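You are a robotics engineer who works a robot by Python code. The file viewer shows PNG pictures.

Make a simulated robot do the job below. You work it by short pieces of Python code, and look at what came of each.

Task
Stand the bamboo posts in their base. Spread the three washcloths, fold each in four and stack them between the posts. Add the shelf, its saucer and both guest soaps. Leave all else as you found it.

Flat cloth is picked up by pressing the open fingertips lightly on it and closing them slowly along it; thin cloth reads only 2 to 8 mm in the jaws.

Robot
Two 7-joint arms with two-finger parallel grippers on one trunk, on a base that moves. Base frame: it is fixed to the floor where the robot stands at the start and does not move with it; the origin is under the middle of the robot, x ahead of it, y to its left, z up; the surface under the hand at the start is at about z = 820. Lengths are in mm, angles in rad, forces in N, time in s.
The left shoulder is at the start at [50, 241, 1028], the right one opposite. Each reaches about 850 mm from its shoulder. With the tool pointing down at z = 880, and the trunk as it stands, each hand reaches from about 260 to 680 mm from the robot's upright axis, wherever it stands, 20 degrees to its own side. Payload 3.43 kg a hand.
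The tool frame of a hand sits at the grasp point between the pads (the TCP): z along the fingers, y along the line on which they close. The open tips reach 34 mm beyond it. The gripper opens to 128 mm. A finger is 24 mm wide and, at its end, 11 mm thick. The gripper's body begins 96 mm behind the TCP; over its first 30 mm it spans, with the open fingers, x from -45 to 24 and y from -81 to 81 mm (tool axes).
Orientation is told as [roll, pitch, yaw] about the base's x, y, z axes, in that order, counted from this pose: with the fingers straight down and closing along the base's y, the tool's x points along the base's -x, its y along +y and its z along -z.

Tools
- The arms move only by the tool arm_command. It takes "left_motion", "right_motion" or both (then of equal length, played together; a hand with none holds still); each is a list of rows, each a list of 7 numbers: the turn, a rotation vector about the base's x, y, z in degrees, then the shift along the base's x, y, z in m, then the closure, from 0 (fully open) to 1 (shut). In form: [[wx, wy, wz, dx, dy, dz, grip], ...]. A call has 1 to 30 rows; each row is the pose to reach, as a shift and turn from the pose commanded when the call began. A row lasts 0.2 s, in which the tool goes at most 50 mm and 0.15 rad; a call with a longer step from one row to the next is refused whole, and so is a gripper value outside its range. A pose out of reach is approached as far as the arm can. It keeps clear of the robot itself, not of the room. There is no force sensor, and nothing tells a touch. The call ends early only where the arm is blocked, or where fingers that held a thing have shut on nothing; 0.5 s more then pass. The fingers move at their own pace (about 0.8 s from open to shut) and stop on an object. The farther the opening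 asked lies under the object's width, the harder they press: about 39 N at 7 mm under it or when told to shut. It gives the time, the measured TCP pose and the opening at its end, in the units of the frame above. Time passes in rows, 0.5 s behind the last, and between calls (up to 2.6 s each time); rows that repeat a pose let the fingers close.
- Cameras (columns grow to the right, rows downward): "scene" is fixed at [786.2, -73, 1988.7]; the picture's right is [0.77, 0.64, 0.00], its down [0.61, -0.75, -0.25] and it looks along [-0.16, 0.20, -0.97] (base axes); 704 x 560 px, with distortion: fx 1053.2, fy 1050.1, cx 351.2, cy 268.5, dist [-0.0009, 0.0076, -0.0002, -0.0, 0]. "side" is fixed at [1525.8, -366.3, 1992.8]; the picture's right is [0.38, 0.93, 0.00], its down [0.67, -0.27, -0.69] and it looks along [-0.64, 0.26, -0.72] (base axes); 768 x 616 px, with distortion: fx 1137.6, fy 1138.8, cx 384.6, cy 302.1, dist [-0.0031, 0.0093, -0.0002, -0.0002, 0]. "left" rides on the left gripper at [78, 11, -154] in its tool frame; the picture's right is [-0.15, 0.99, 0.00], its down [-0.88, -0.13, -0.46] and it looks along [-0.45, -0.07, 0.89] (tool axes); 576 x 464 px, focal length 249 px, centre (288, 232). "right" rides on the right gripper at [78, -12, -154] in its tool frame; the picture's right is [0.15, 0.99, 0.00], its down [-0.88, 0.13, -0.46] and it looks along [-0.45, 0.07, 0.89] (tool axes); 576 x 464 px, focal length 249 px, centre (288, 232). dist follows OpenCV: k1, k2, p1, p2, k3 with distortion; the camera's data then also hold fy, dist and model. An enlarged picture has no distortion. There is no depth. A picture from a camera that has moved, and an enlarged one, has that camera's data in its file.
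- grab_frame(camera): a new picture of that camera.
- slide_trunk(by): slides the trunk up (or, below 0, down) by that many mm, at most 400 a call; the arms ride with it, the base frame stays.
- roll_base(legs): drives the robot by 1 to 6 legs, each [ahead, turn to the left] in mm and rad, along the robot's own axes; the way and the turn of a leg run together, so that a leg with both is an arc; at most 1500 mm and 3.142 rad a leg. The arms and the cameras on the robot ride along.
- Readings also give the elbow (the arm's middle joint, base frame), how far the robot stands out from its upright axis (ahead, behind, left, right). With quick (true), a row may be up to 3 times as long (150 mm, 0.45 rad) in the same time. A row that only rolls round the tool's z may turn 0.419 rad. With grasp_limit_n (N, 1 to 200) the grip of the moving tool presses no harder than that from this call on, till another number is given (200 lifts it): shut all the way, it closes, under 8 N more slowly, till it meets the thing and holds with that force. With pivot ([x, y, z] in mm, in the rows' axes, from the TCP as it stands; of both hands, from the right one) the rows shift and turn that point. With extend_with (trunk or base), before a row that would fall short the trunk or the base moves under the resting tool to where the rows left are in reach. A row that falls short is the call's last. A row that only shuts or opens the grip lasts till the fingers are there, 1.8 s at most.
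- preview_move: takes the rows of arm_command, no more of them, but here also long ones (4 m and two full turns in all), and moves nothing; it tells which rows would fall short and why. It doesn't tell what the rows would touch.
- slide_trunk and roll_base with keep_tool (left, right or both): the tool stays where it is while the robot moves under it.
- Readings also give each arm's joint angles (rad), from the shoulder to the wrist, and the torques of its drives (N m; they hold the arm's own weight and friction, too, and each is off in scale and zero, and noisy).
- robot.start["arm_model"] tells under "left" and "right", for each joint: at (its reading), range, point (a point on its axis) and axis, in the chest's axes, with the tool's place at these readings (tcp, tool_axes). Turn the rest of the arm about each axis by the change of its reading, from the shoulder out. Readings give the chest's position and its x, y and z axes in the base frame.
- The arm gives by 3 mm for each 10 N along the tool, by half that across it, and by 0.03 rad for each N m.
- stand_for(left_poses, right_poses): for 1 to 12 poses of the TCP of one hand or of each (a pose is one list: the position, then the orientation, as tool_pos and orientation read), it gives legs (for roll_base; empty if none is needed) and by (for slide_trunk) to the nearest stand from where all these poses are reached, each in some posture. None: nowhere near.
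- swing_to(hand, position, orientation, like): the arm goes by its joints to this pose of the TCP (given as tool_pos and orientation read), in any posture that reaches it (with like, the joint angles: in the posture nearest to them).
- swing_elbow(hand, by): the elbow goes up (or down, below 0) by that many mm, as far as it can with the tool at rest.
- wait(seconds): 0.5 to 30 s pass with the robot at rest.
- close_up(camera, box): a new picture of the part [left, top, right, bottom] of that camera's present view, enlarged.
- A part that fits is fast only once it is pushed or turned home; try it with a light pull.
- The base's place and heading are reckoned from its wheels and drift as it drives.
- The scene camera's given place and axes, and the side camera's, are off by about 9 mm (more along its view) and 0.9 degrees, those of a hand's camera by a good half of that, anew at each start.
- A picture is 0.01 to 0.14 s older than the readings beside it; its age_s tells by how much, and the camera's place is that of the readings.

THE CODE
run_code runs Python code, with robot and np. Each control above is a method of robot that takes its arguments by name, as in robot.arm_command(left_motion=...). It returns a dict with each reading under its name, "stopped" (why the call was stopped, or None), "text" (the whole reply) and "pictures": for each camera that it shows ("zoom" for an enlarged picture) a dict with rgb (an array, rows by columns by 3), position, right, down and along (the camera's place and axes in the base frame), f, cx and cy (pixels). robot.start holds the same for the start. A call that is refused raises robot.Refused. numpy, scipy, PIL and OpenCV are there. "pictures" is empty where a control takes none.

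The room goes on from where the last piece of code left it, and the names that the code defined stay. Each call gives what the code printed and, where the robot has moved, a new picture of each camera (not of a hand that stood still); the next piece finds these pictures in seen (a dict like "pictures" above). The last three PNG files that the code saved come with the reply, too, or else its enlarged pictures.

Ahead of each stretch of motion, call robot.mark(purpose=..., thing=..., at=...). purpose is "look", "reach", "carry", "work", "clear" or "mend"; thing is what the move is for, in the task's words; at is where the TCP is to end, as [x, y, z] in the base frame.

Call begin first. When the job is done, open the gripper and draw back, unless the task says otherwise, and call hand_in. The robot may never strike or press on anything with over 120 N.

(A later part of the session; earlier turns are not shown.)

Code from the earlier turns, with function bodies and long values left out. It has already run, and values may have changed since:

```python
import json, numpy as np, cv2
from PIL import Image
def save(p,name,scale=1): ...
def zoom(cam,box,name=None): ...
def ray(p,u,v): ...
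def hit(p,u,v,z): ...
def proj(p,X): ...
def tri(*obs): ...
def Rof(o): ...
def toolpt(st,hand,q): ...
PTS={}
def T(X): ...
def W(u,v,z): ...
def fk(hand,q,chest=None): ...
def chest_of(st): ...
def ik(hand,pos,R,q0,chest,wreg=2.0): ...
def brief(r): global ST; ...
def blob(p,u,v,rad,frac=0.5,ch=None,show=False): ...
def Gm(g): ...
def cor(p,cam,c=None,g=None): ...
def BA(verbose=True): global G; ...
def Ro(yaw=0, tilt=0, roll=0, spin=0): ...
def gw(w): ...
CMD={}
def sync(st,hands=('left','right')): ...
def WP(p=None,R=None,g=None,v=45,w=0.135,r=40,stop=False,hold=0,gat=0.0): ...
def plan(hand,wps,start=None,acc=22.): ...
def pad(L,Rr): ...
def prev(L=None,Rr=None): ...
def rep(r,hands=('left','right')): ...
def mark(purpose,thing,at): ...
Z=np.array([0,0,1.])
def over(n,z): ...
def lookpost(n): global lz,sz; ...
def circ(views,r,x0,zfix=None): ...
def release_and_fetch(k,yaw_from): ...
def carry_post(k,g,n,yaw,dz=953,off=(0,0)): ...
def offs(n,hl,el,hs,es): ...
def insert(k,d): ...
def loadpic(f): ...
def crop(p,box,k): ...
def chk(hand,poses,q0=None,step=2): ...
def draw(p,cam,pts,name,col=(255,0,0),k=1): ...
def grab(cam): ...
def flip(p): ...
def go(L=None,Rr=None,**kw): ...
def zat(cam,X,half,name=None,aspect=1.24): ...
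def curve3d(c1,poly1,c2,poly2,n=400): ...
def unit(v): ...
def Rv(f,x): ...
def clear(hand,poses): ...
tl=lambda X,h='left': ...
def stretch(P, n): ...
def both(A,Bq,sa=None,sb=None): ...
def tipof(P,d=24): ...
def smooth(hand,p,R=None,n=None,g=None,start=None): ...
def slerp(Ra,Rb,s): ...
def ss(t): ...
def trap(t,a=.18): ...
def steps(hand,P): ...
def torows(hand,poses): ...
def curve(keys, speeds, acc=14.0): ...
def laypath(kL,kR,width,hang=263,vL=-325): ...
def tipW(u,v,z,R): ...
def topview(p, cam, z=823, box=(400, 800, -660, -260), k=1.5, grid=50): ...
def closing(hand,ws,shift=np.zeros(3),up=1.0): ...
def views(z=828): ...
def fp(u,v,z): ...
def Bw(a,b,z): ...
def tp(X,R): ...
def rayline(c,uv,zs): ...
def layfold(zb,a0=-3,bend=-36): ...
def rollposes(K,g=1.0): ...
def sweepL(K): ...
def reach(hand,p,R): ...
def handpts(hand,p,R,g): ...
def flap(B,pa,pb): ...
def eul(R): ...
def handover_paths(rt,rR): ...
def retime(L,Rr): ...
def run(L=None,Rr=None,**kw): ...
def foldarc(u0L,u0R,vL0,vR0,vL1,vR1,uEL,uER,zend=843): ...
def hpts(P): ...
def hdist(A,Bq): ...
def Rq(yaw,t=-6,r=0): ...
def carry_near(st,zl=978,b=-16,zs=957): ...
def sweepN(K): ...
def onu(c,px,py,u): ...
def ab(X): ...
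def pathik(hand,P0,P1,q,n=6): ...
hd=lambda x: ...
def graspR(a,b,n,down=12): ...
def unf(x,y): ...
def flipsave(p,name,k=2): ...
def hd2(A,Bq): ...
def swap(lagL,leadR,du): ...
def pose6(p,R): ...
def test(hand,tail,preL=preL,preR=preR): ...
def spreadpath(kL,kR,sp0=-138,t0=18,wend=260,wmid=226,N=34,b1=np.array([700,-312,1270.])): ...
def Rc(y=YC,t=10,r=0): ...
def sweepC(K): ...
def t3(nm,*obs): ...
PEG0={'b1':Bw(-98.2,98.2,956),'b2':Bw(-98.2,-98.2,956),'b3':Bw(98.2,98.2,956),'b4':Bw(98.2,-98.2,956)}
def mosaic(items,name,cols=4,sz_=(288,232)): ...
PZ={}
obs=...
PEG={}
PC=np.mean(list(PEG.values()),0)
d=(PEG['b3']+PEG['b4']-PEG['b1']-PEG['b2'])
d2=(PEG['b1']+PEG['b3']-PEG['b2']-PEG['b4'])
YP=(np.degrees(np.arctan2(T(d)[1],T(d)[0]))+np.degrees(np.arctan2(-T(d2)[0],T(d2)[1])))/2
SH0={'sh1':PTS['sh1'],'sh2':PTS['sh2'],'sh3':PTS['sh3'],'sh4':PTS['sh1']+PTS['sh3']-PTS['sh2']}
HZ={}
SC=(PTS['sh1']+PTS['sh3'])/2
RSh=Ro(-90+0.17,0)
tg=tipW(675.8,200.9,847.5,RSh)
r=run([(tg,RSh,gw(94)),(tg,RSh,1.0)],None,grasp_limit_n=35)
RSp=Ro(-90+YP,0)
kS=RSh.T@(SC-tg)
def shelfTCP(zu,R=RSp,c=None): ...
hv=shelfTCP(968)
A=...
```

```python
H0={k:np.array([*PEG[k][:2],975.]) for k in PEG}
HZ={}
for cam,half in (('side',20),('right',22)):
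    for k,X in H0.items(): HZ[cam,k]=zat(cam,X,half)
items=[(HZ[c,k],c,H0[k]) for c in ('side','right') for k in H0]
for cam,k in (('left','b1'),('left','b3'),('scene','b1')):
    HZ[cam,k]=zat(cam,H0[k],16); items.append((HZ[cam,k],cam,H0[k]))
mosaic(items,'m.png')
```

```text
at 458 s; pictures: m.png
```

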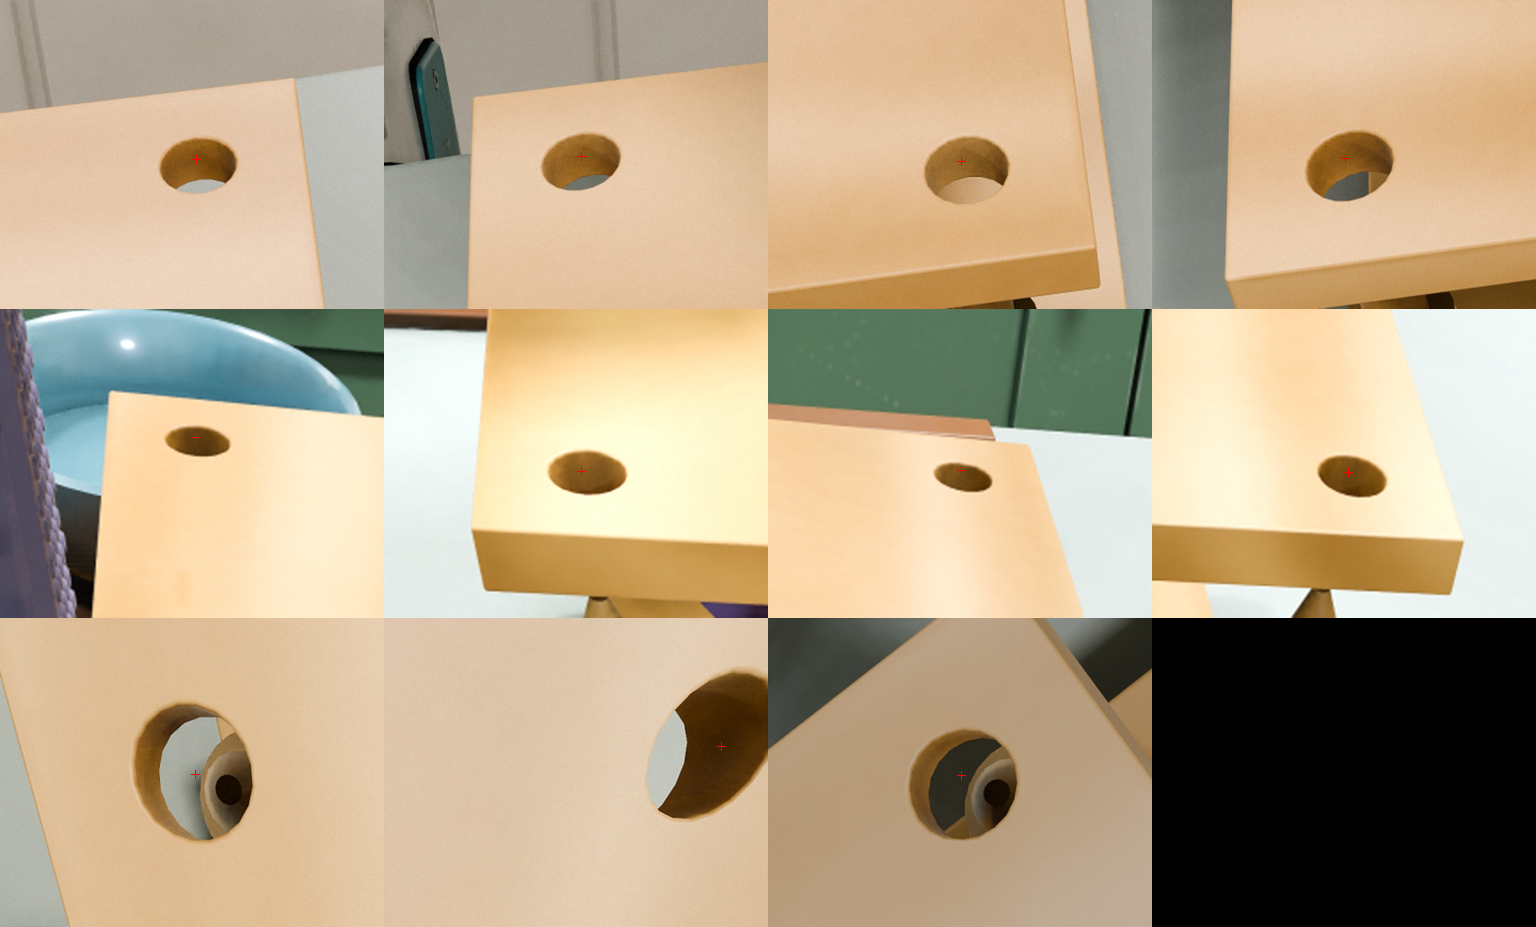

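```python
obs={'side':[(199,166),(581,162),(966,170),(1349,166)],'right':[(198,441),(587,472),(963,477),(1352,476)]}
dd=[]
for i,k in enumerate(H0):
    ob=[]
    for r_,c in enumerate(('side','right')):
        p=HZ[c,k]; H_,W_=p['rgb'].shape[:2]; x,y=obs[c][i]; ob.append((cor(p,c),(x-384*i+.5)*W_/384,(y-309*r_+.5)*H_/309))
    X,e=tri(*ob); dd.append(X-PEG[k]); print(k,np.round(T(X-PEG[k]),1),e)
dm=np.mean(dd,0); dm[2]=0; print(T(dm))
assert np.abs(np.array(dd)[:,:2]-dm[:2]).max()<2
p0=CMD['left'][0]; end=shelfTCP(937.8)-dm*0.7
A=plan('left',[WP(np.array([*end[:2],p0[2]-10]),RSp,v=7,r=3),WP(end,RSp,v=5)],acc=5)
mark('carry','shelf',end)
go(A,None)
rz=zat('right',Bw(0,-60,935),130,'r.png'); sz=zat('side',Bw(40,0,930),130,'s.png')
```

```text
b1 [ 0.6  0.3 18.9] [0.2, 0.2]
b2 [ 1.  -0.  19.5] [0.1, 0.1]
b3 [ 0.8  0.5 18.4] [0.0, 0.0]
b4 [ 1.   0.3 19.1] [0.1, 0.1]
[0.8 0.3 0. ]
6 rows: every row is in reach
t 459.6 left uvz [ 585.3 -169.6  967.7] err [0.2 0.2 0.4] [0.  0.1 0.2] w 88.6 q [1.7, 0.6, -1.49, 1.79, 1.71, -1.7, -0.39] elb [ 466.5  103.6 1164. ] tq [12.12, -0.42, 6.42, -0.36, -0.19, 0.05, -0.03]
at 460 s; pictures: scene, left, side, r.png, s.png
```

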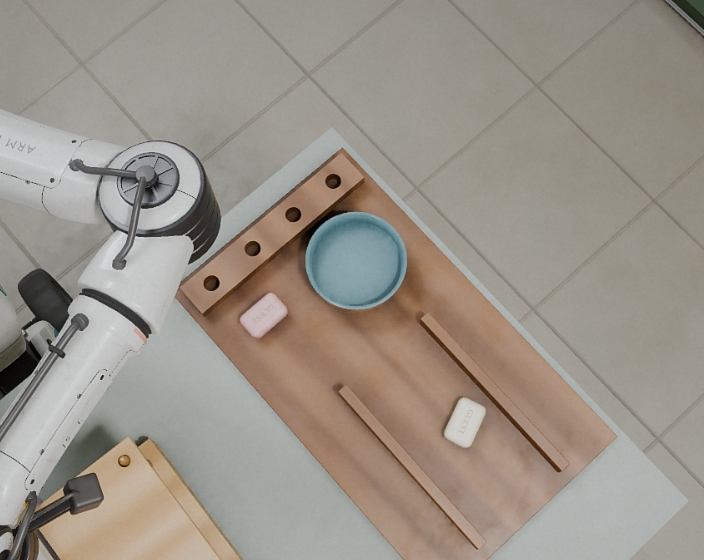

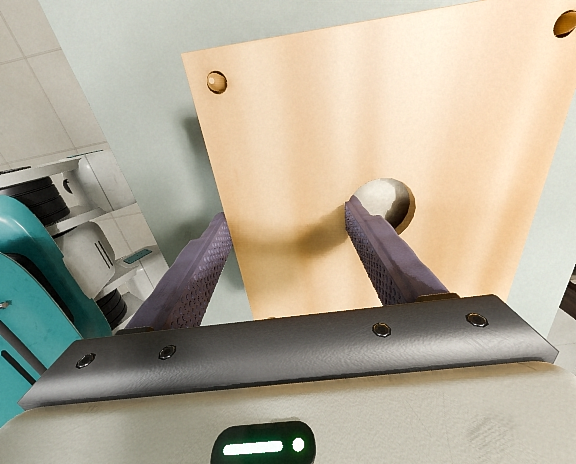

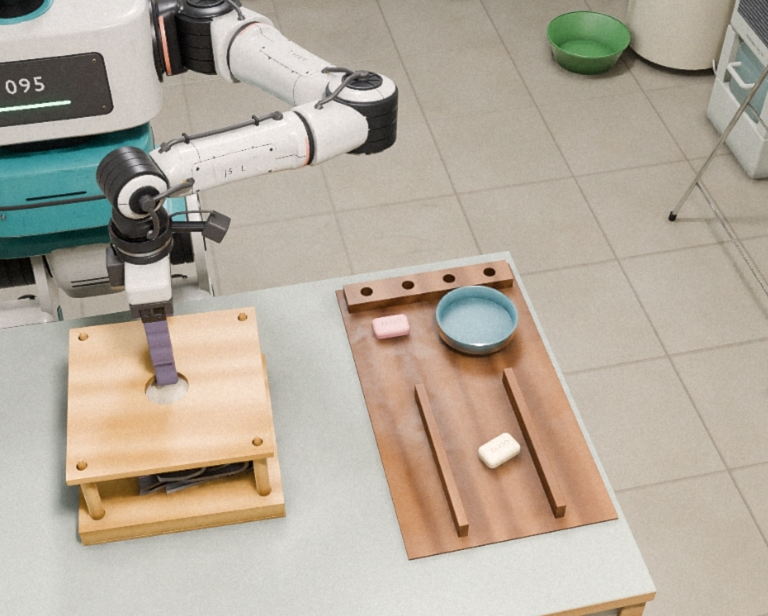

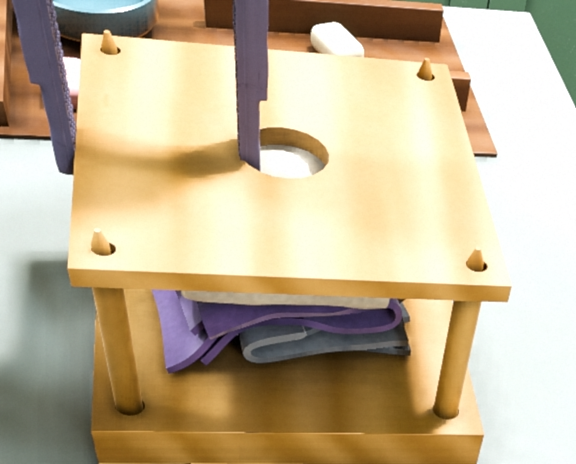

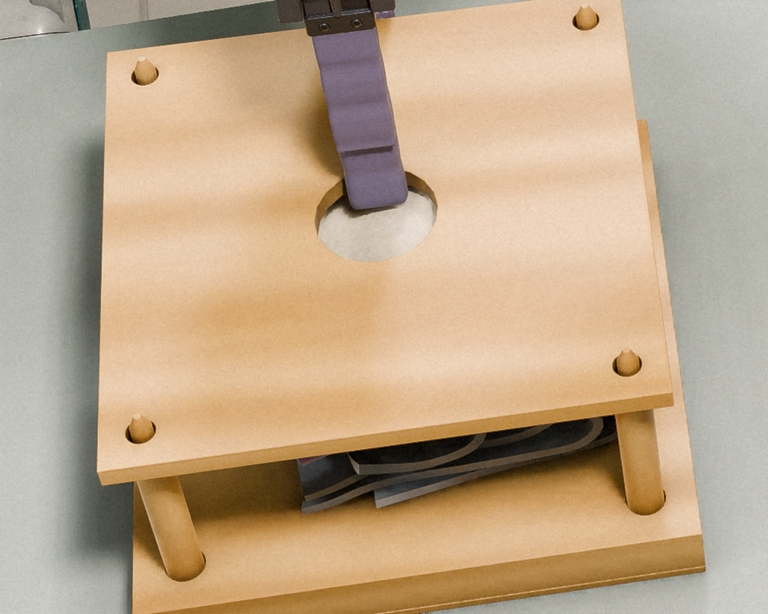

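```python
Xs=W(548,248,845)
cz=zat('scene',Xs,68,'c.png'); sz=zat('side',Xs,68,'s.png'); rz=zat('right',W(548,248,835),60,'r.png')
```

```text
at 460 s; pictures: c.png, s.png, r.png
```

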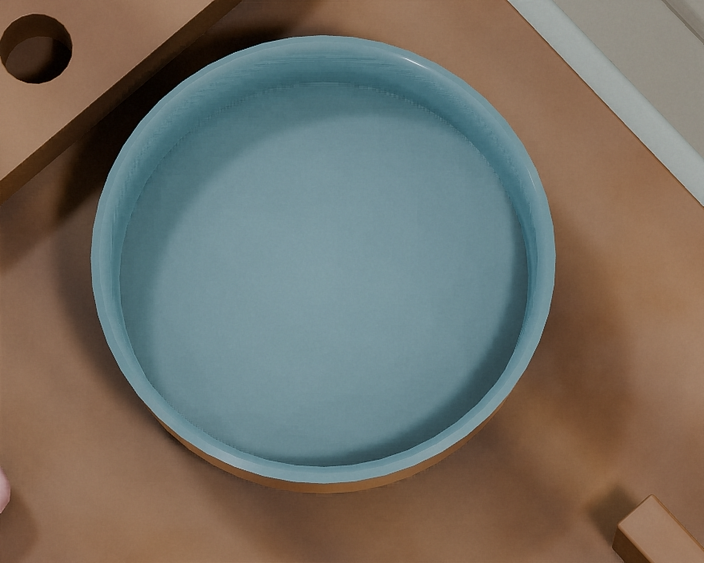

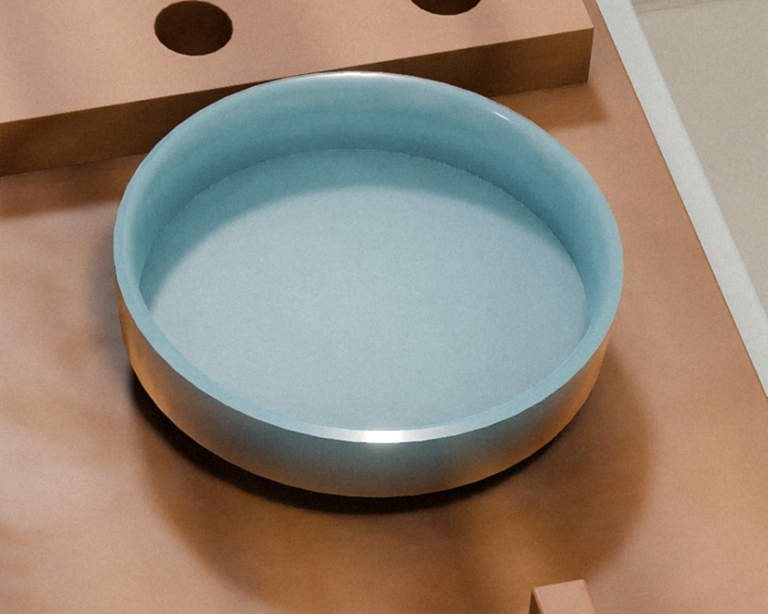

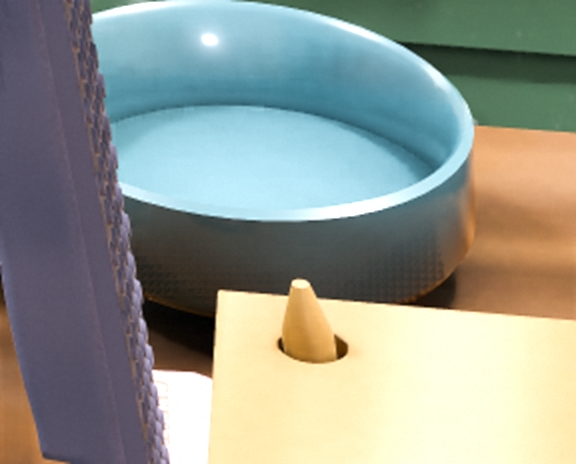

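```python
cc,cs,cr_=cor(cz,'scene'),cor(sz,'side'),cor(rz,'right')
rimc=[(322,35),(91,260),(555,255),(322,483),(160,99),(487,100),(160,419),(485,417)]
rims=[(355,72),(113,248),(624,262),(380,443),(180,124),(548,130),(180,376),(560,385)]
rimr=[(210,0),(474,135),(280,221),(400,197),(150,203)]
Xr,rr,e=circ([(cc,rimc),(cs,rims)],None,Xs); print('rim',T(Xr),rr,e)
Xr2,rr2,e=circ([(cc,rimc),(cs,rims),(cr_,rimr)],None,Xs); print('rim',T(Xr2),rr2,e)
Xf,rf,e=circ([(cc,[(322,82),(120,270),(527,280),(180,140),(470,143)]),(cs,[(360,149),(143,285),(588,305),(220,183),(510,195)]),(cr_,[(230,105),(130,120),(350,122)])],None,Xs); print('floor',T(Xf),rf,e)
# outer wall foot of the visible side
for z in (826,829,832,835): print(z,np.linalg.norm((hit(cs,385,497,z)-Xr)[:2]))
p1=zat('scene',W(525,133,838),36,'c.png'); p2=zat('scene',W(752,210,838),36,'c2.png'); q1=zat('side',W(525,133,835),36); q2=zat('side',W(752,210,835),36)
Image.fromarray(np.hstack([q1['rgb'],q2['rgb']]).astype(np.uint8)).save('s.png')
```

```text
rim [539.7 245.2 855.5] 55.96436539291834 0.5649185967282477
rim [540.2 245.  856.9] 55.8893060941235 2.2442742658746937
floor [540.5 245.2 838. ] 49.577969485158576 0.7778039339924803
826 45.63733443348486
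829 48.237161389400065
832 50.84170933556579
835 53.45028813728853
at 460 s; pictures: c.png, c2.png, s.png
```

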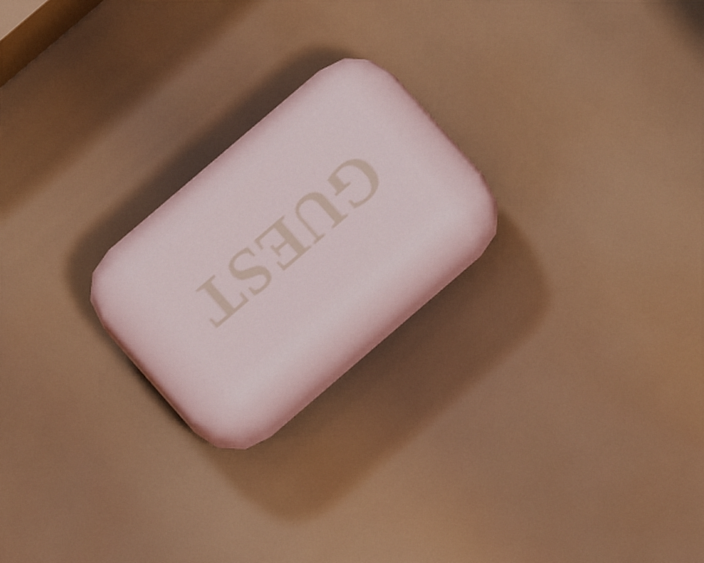

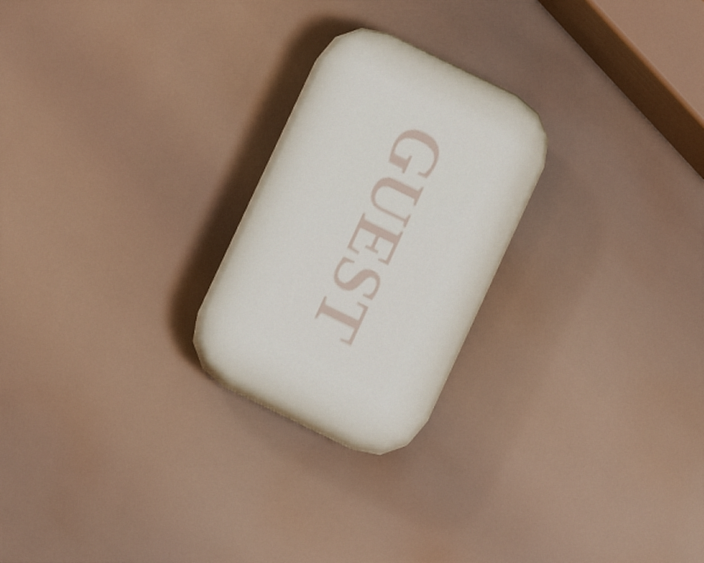

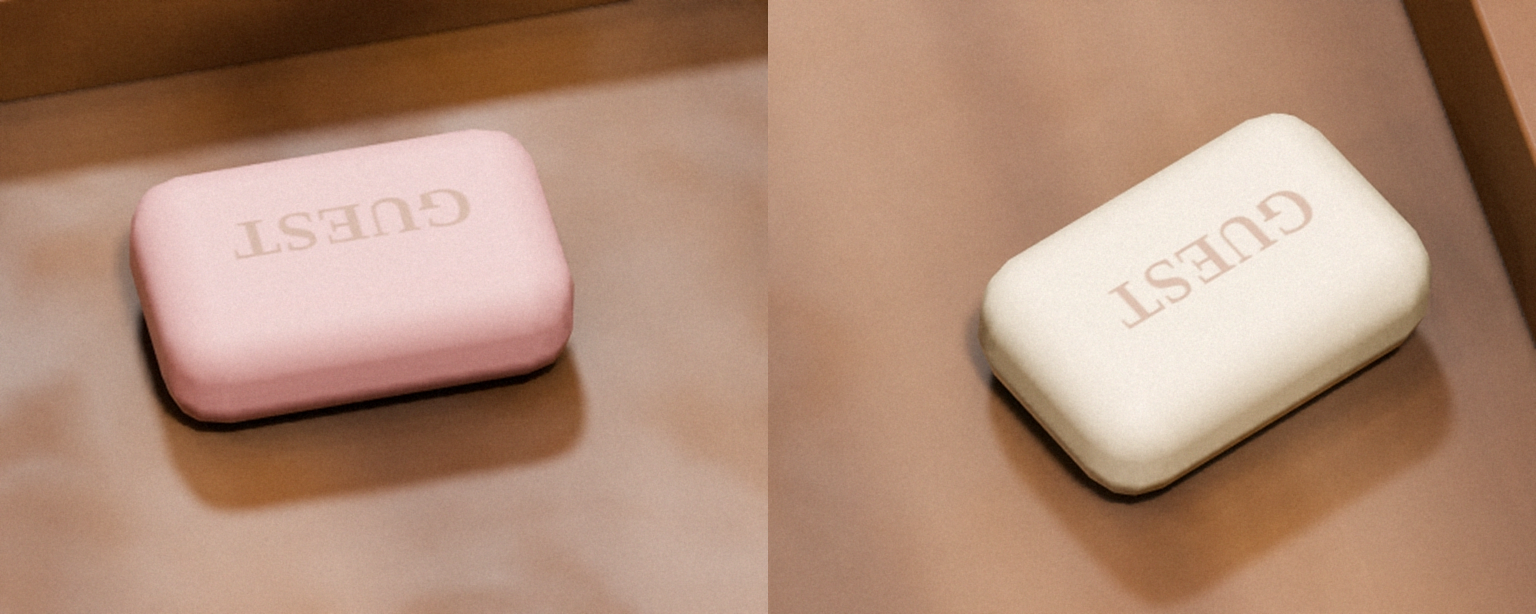

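```python
SO={}
for nm,pc,ps,a,b,e1,e2,e3,e4 in (('pink',p1,q1,((377,178),(469,205)),((210,305),(236,240)),(110,250),(325,70),(270,435),(480,255)),('cream',p2,q2,((418,131),(1310-768,202)),((336,333),(1119-768,308)),(200,310),(315,62),(428,420),(540,180))):
    c1,c2=cor(pc,'scene'),cor(ps,'side')
    Xa,ea=tri((c1,*a[0]),(c2,*a[1])); Xb,eb=tri((c1,*b[0]),(c2,*b[1])); zt=(Xa[2]+Xb[2])/2
    E=[hit(c1,*q,831) for q in (e1,e2,e3,e4)]; d=unit(E[1]-E[0]+E[3]-E[2]); n=np.cross(Z,d)
    cen=(Xa+Xb)/2; off=np.mean([(x-cen)@n for x in E]); cen=cen+n*off; wd=abs((E[0]+E[1]-E[2]-E[3])@n)/2
    yaw=np.degrees(np.arctan2(T(d)[1],T(d)[0])); SO[nm]=(cen,yaw); print(nm,T(cen),ea,eb,'top',zt,'yaw',yaw,'width',wd,off)
SA=W(540.0,245.1,856); RSa=Ro(-45,0); tgS=tipW(540.0,245.1,838.5,RSa)
p0,R_,_=CMD['left']
Oq=[(p0,R_,gw(106))]+plan('left',[WP(p0+Z*48,R_,gw(106),v=18,r=25),WP(W(560,90,1000),Ro(-62,0),gw(128),v=45,r=80,gat=.3),WP(tgS+Z*55,RSa,r=30,v=30),WP(tgS,RSa,v=14)],start=(p0,R_,gw(106)))
print(len(Oq),[(int(T(p)[1]),int(T(p)[2])) for p,_,_ in Oq]); clear('left',Oq[3:]); chk('left',Oq); pv=prev(Oq,None)
```

```text
pink [514.8 130.2 842.2] [0.2, 0.2] [0.2, 0.2] top 842.192018228814 yaw 89.89992754839439 width 32.534914189308964 1.2713367661184805
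cream [749.2 216.6 841.3] [0.8, 0.8] [0.1, 0.1] top 841.2679010375216 yaw 112.30402991527045 width 32.22323315633748 0.08149824504844805
20 [(-169, 967), (-169, 981), (-168, 998), (-157, 1012), (-122, 1012), (-79, 1009), (-36, 1007), (7, 1004), (50, 1000), (87, 992), (115, 984), (142, 974), (169, 963), (195, 950), (221, 938), (238, 923), (243, 910), (245, 897), (245, 883), (245, 872)]
left post clearance 44 lowest body z 968
left ik worst 0.0 q [1.57, 1.52, -1.63, 1.61, 1.57, -1.51, -0.68] elbow [ 240.1  257.5 1126.5]
20 rows: every row is in reach
at 460 s; pictures: scene, side
```

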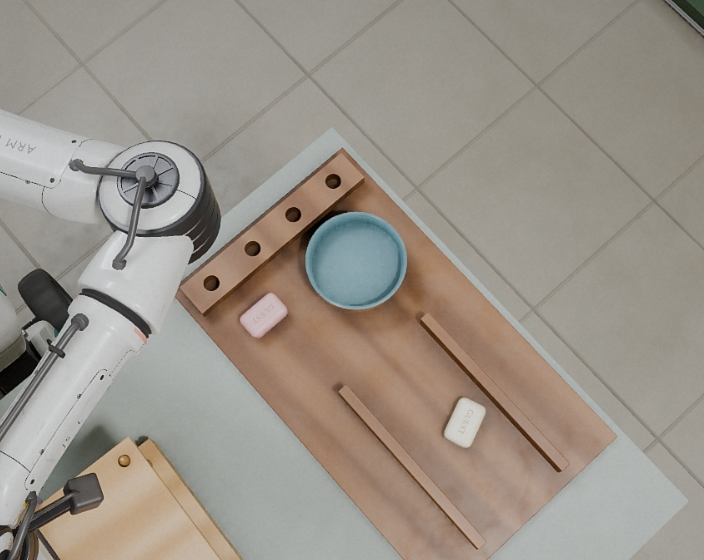

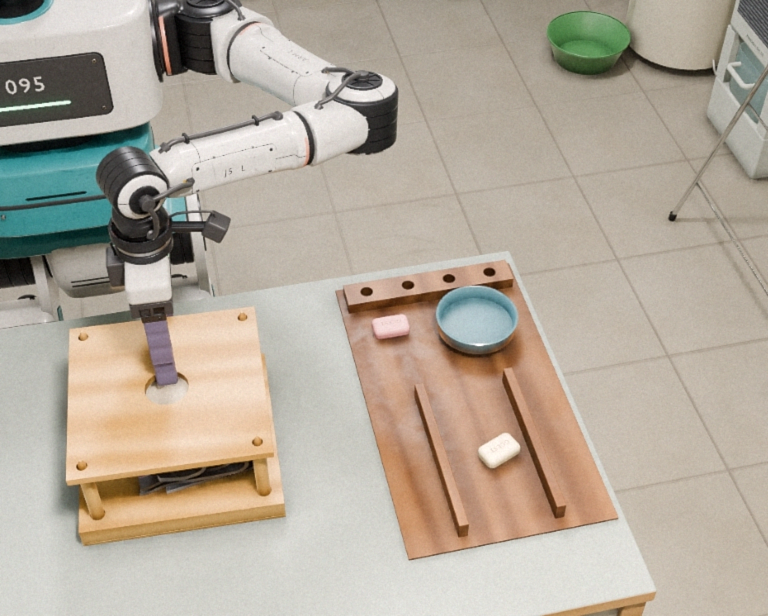

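```python
mark('clear','shelf',p0+Z*48)
run(Oq[:1],None,quiet=True)
mark('reach','saucer',tgS)
run(Oq[1:],None)
lz=zat('left',SA,110,'l.png'); rz=zat('right',Bw(0,-60,935),130,'r.png')
```

```text
t 465.0 left uvz [539.9 245.5 871.7] err [-0.1  0.4 -0.8] [ 0.   0.  -0.2] w 127.6 q [1.51, 1.52, -1.56, 1.61, 1.57, -1.52, -0.68] elb [ 240.1  257.5 1123. ] tq [6.11, 0.9, 6.08, 0.71, -0.08, -0.01, 0.02]
at 465 s; pictures: scene, left, side, l.png, r.png
```

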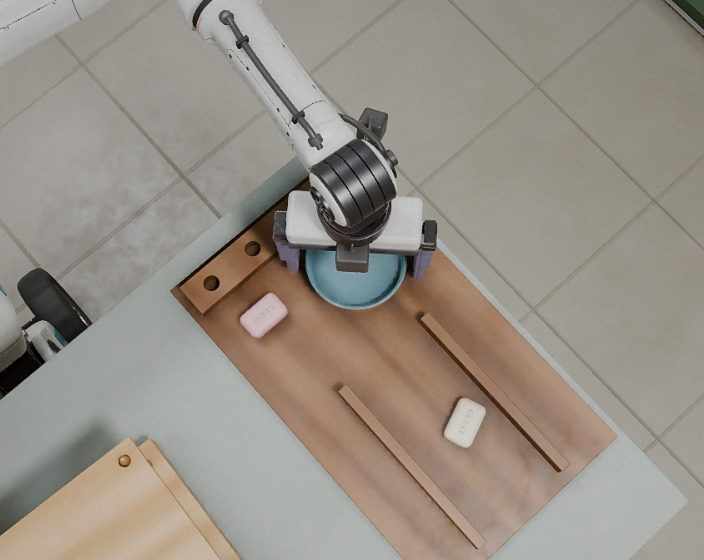

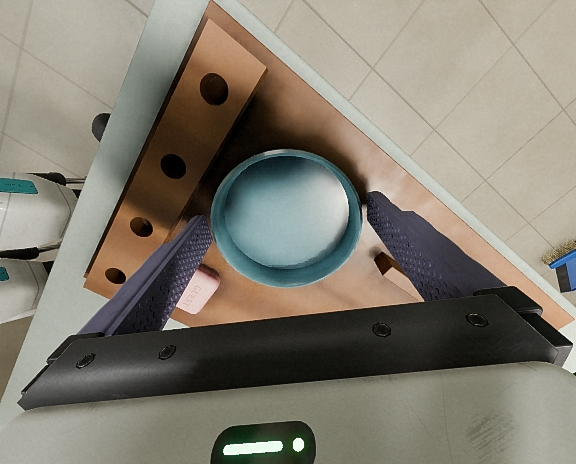

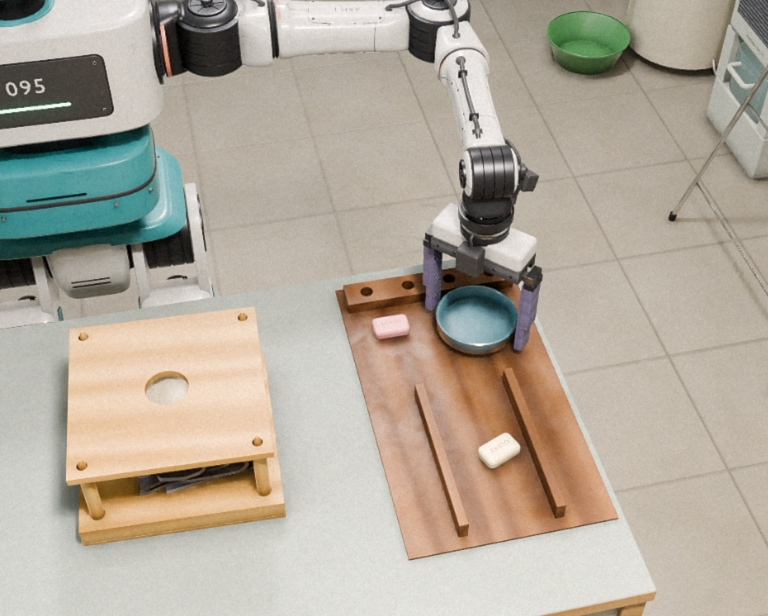

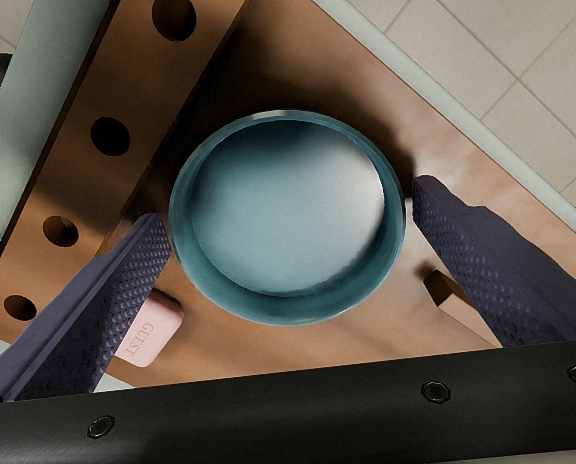

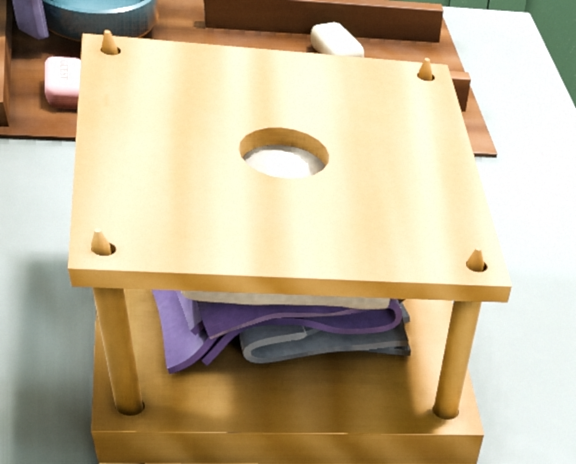

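```python
hs=zat('side',Bw(0,0,945.5),36,'s.png'); hr=zat('right',Bw(0,0,945.5),36,'r.png')
r=run([(tgS,RSa,gw(116)),(tgS,RSa,1.0)],None,grasp_limit_n=22)
assert 106<r['left_gripper_width']<114
HC=PC.copy(); HC[2]=945.5
hv=HC+Z*(49.8+16)
A=plan('left',[WP(tgS+Z*70,RSa,v=16,r=45),WP(W(575,110,1032),RSa,v=30,r=70),WP(hv+Z*20+W(-12,45,0),RSa,v=34,r=35),WP(hv,RSa,v=14)],acc=10)
print([(int(T(p)[1]),int(T(p)[2])) for p,_,_ in A])
mark('carry','saucer',HC+Z*39)
go(A,None)
rz=zat('right',HC+Z*22,70,'r2.png'); lz=zat('left',hv-Z*16,80)
```

```text
t 466.1 left uvz [539.9 245.5 871.5] err [-0.1  0.4 -1. ] [ 0.   0.  -0.2] w 111.2 q [1.5, 1.52, -1.56, 1.61, 1.57, -1.52, -0.68] elb [ 240.1  257.5 1123. ] tq [6.33, 0.21, 6.11, 0.3, -0.07, -0.19, 0.02]
[(245, 883), (245, 899), (243, 915), (239, 930), (230, 945), (213, 963), (188, 979), (164, 995), (139, 1010), (112, 1020), (82, 1028), (49, 1031), (17, 1031), (-15, 1031), (-47, 1031), (-80, 1031), (-108, 1030), (-126, 1027), (-139, 1024), (-152, 1020), (-164, 1014), (-172, 1011)]
22 rows: every row is in reach
t 471.0 left uvz [ 654.5 -172.9 1010. ] err [ 0.1 -0.  -1.3] [ 0.2 -0.  -0.2] w 111.1 q [1.76, 0.46, -1.48, 1.43, 1.72, -1.77, 0.22] elb [ 481.9   64.5 1184. ] tq [14.2, -0.04, 6.58, -0.05, 0.02, -0.13, 0.04]
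at 471 s; pictures: scene, left, side, s.png, r.png, r2.png
```

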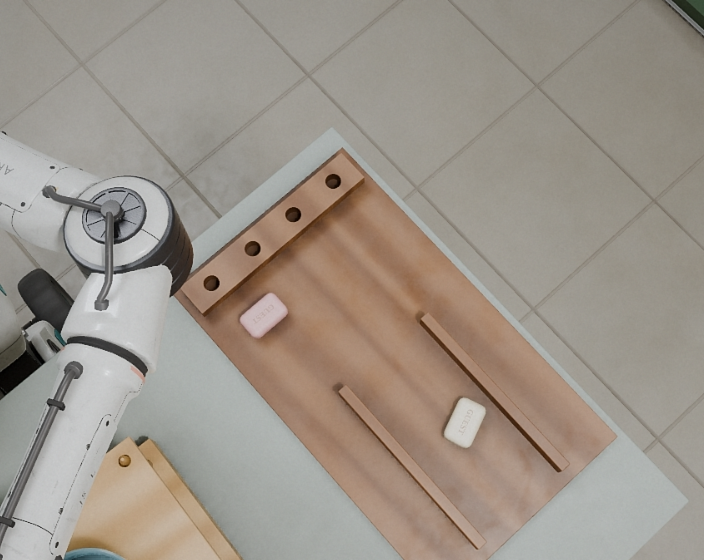

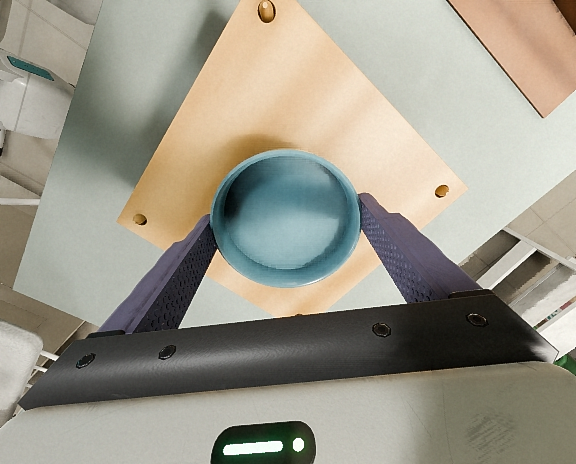

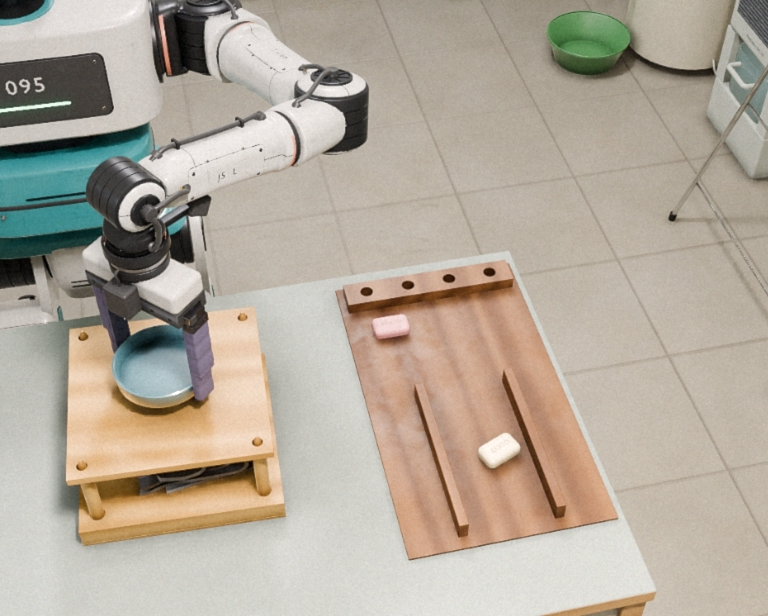

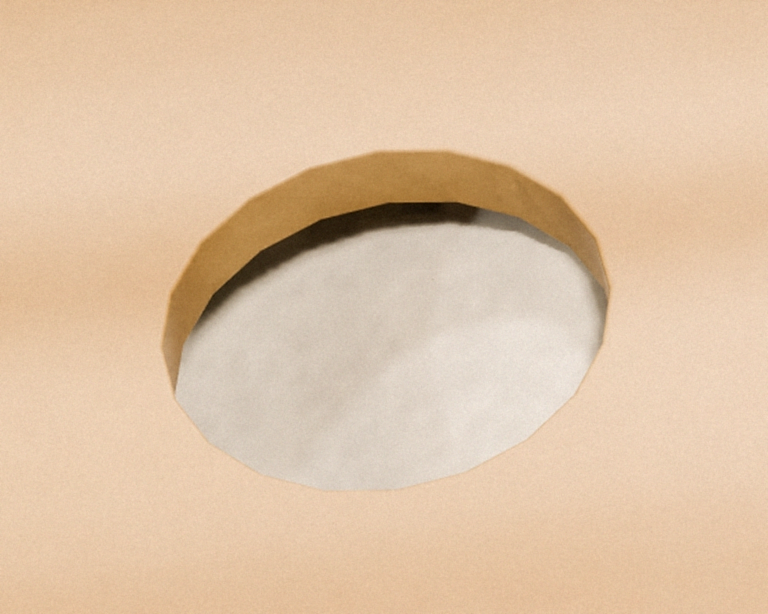

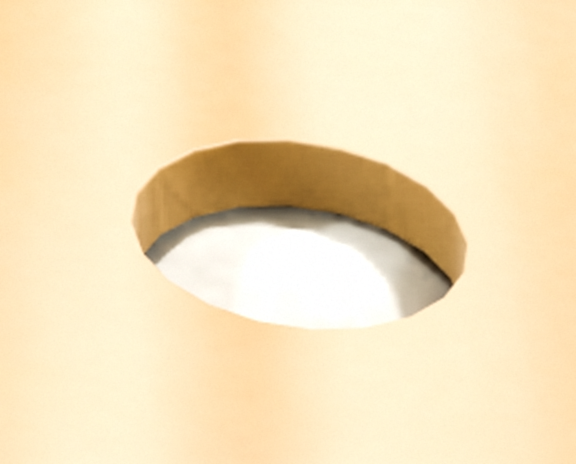

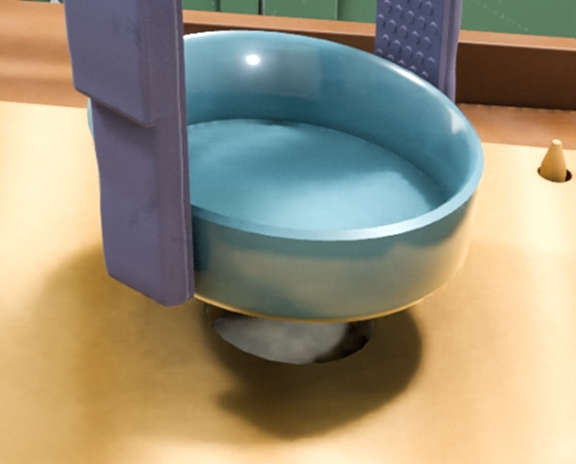

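```python
Xh,rh,e=circ([(cor(hs,'side'),[(375,152),(455,152),(163,348),(610,290),(330,490),(400,489),(200,244),(565,195),(208,442),(575,395)]),(cor(hr,'right'),[(280,141),(133,220),(466,245),(330,329),(192,151),(390,166),(210,303),(410,316)])],None,HC); print('hole',T(Xh),rh,e)
sz=zat('side',hv-Z*16,68,'s.png'); save(lz,'l.png')
```

```text
hole [ 654.9 -173.1  945.8] 26.06313995897485 0.38697722791681244
at 471 s; pictures: s.png, l.png
```

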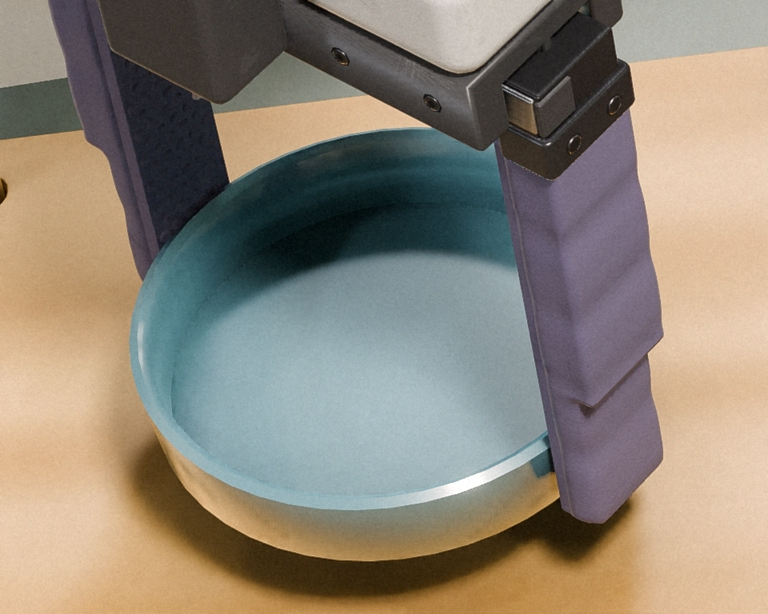

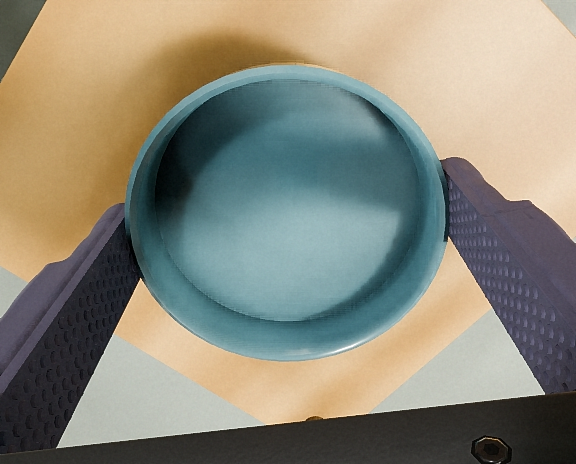

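```python
Xr,rr,e=circ([(cor(sz,'side'),[(400,128),(130,350),(350,510),(230,183),(175,448),(500,482)]),(cor(rz,'right'),[(250,31),(484,165),(320,240),(88,120),(420,82),(430,222),(200,219)]),(cor(lz,'left'),[(290,66),(125,220),(446,215),(285,361),(175,107),(400,108)])],None,hv-Z*16); print('rim',T(Xr),rr,e)
d=Xh-Xr; d[2]=0; print(T(d)); assert np.linalg.norm(d)<3
p0=CMD['left'][0]; z0=988.5
end=np.array([*(p0+d)[:2],z0])
mark('carry','saucer',end)
r=go(plan('left',[WP(np.array([*end[:2],1001]),RSa,v=7,r=3),WP(end,RSa,v=5)],acc=5),None)
rz=zat('right',HC+Z*12,70,'r.png')
```

```text
rim [ 653.9 -173.5  994.2] 55.84500870582601 1.9653244676250452
[1.  0.4 0. ]
5 rows: every row is in reach
t 472.4 left uvz [ 655.3 -172.1  987.3] err [-0.1  0.4 -1.2] [ 0.2 -0.  -0.2] w 111.1 q [1.72, 0.47, -1.49, 1.45, 1.69, -1.74, 0.23] elb [ 482.4   67.7 1172. ] tq [14.43, 0.03, 6.6, -0.45, -0.01, -0.13, -0.03]
at 472 s; pictures: scene, left, side, r.png
```

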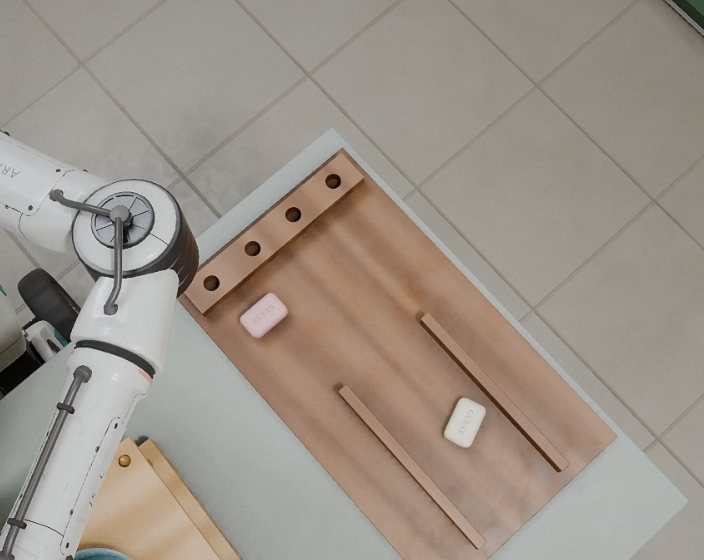

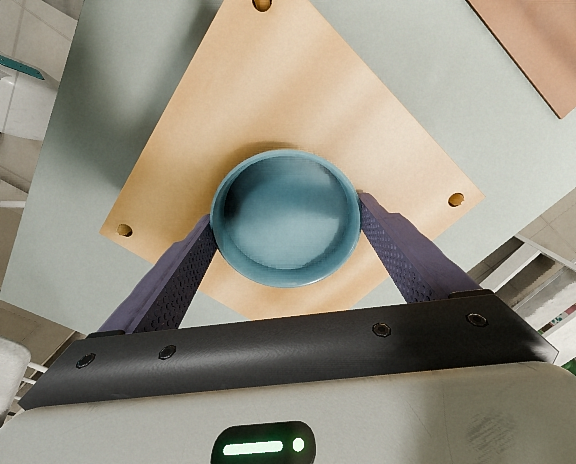

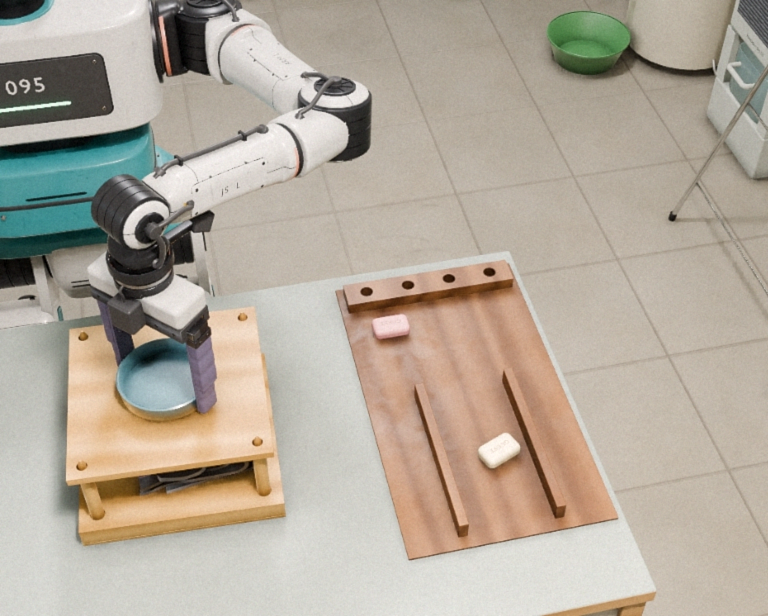

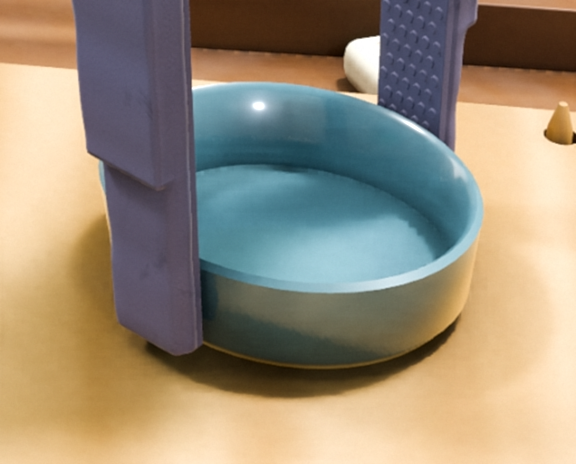

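```python
for z in (983.0,980.5,978.5):
    e_=np.array([*end[:2],z]); r=run([(e_,RSa,1.0)],None)
    if r['left_tool_pos'][2]-z>-0.3: break
rz=zat('right',HC+Z*12,70,'r.png')
```

```text
t 473.0 left uvz [ 655.4 -172.3  985.6] err [-0.   0.2  2.6] [-0.  -0.2 -0.2] w 111.1 q [1.72, 0.48, -1.49, 1.46, 1.68, -1.73, 0.23] elb [ 482.2   68.6 1171. ] tq [10.91, -0.52, 4.67, 0.27, -0.12, 0.01, 0.06]
at 473 s; pictures: scene, side, r.png
```

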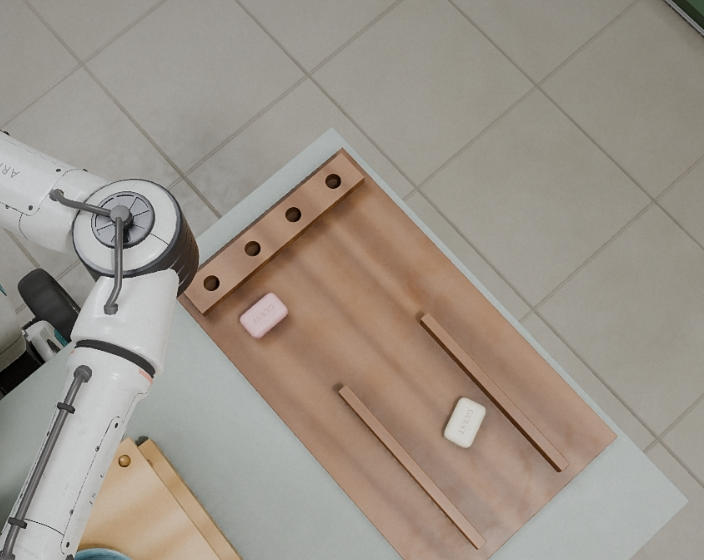

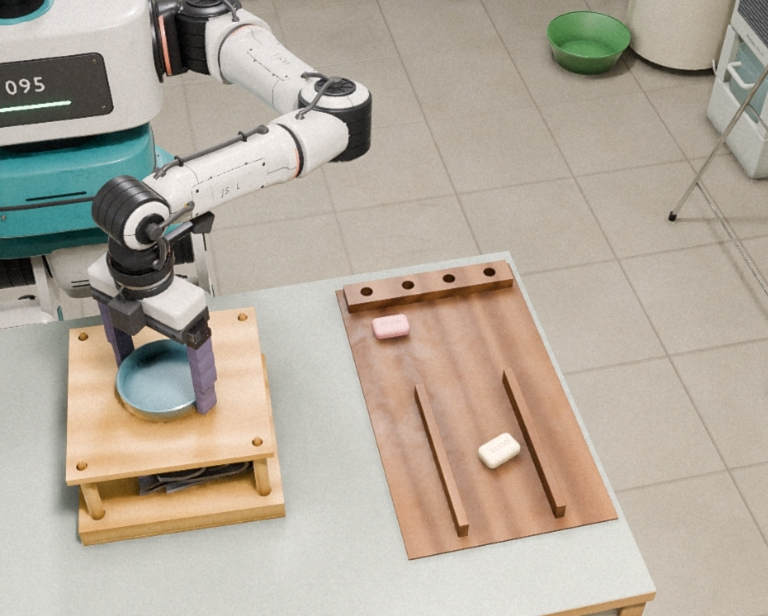

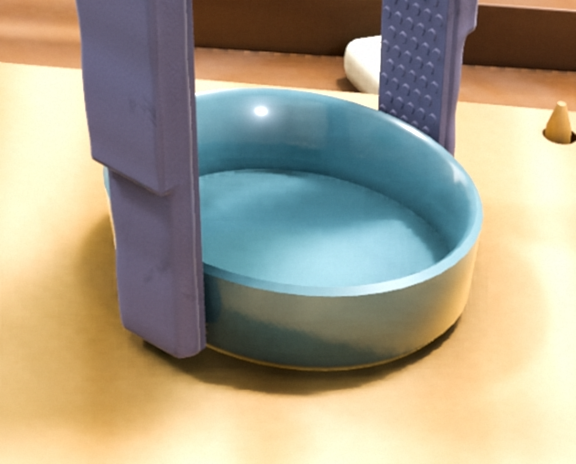

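```python
for nm,pc,qs in (('pink',p1,((445,137),(132,383))),('cream',p2,((445,55),(290,420)))):
    c1=cor(pc,'scene'); cen,yaw=SO[nm]; d=W(np.cos(np.radians(yaw)),np.sin(np.radians(yaw)),0)
    s_=[(hit(c1,*q,832)-cen)@d for q in qs]; print(nm,np.round(s_,1),s_[0]-s_[1]); SO[nm]=(cen+d*np.mean(s_),yaw); print(T(SO[nm][0]))
cz=zat('scene',W(745,235,845),70,'c.png'); sz=zat('side',W(745,235,845),70,'s.png')
save(np.hstack([topview(cz,'scene',851,box=(690,810,170,300),k=4,grid=10),topview(sz,'side',851,box=(690,810,170,300),k=4,grid=10)]),'z1.png')
```

```text
pink [ 24.6 -27.2] 51.731339142209606
[514.8 129.  842.2]
cream [ 25.5 -25.8] 51.26602084232685
[749.2 216.4 841.3]
at 473 s; pictures: c.png, s.png, z1.png
```

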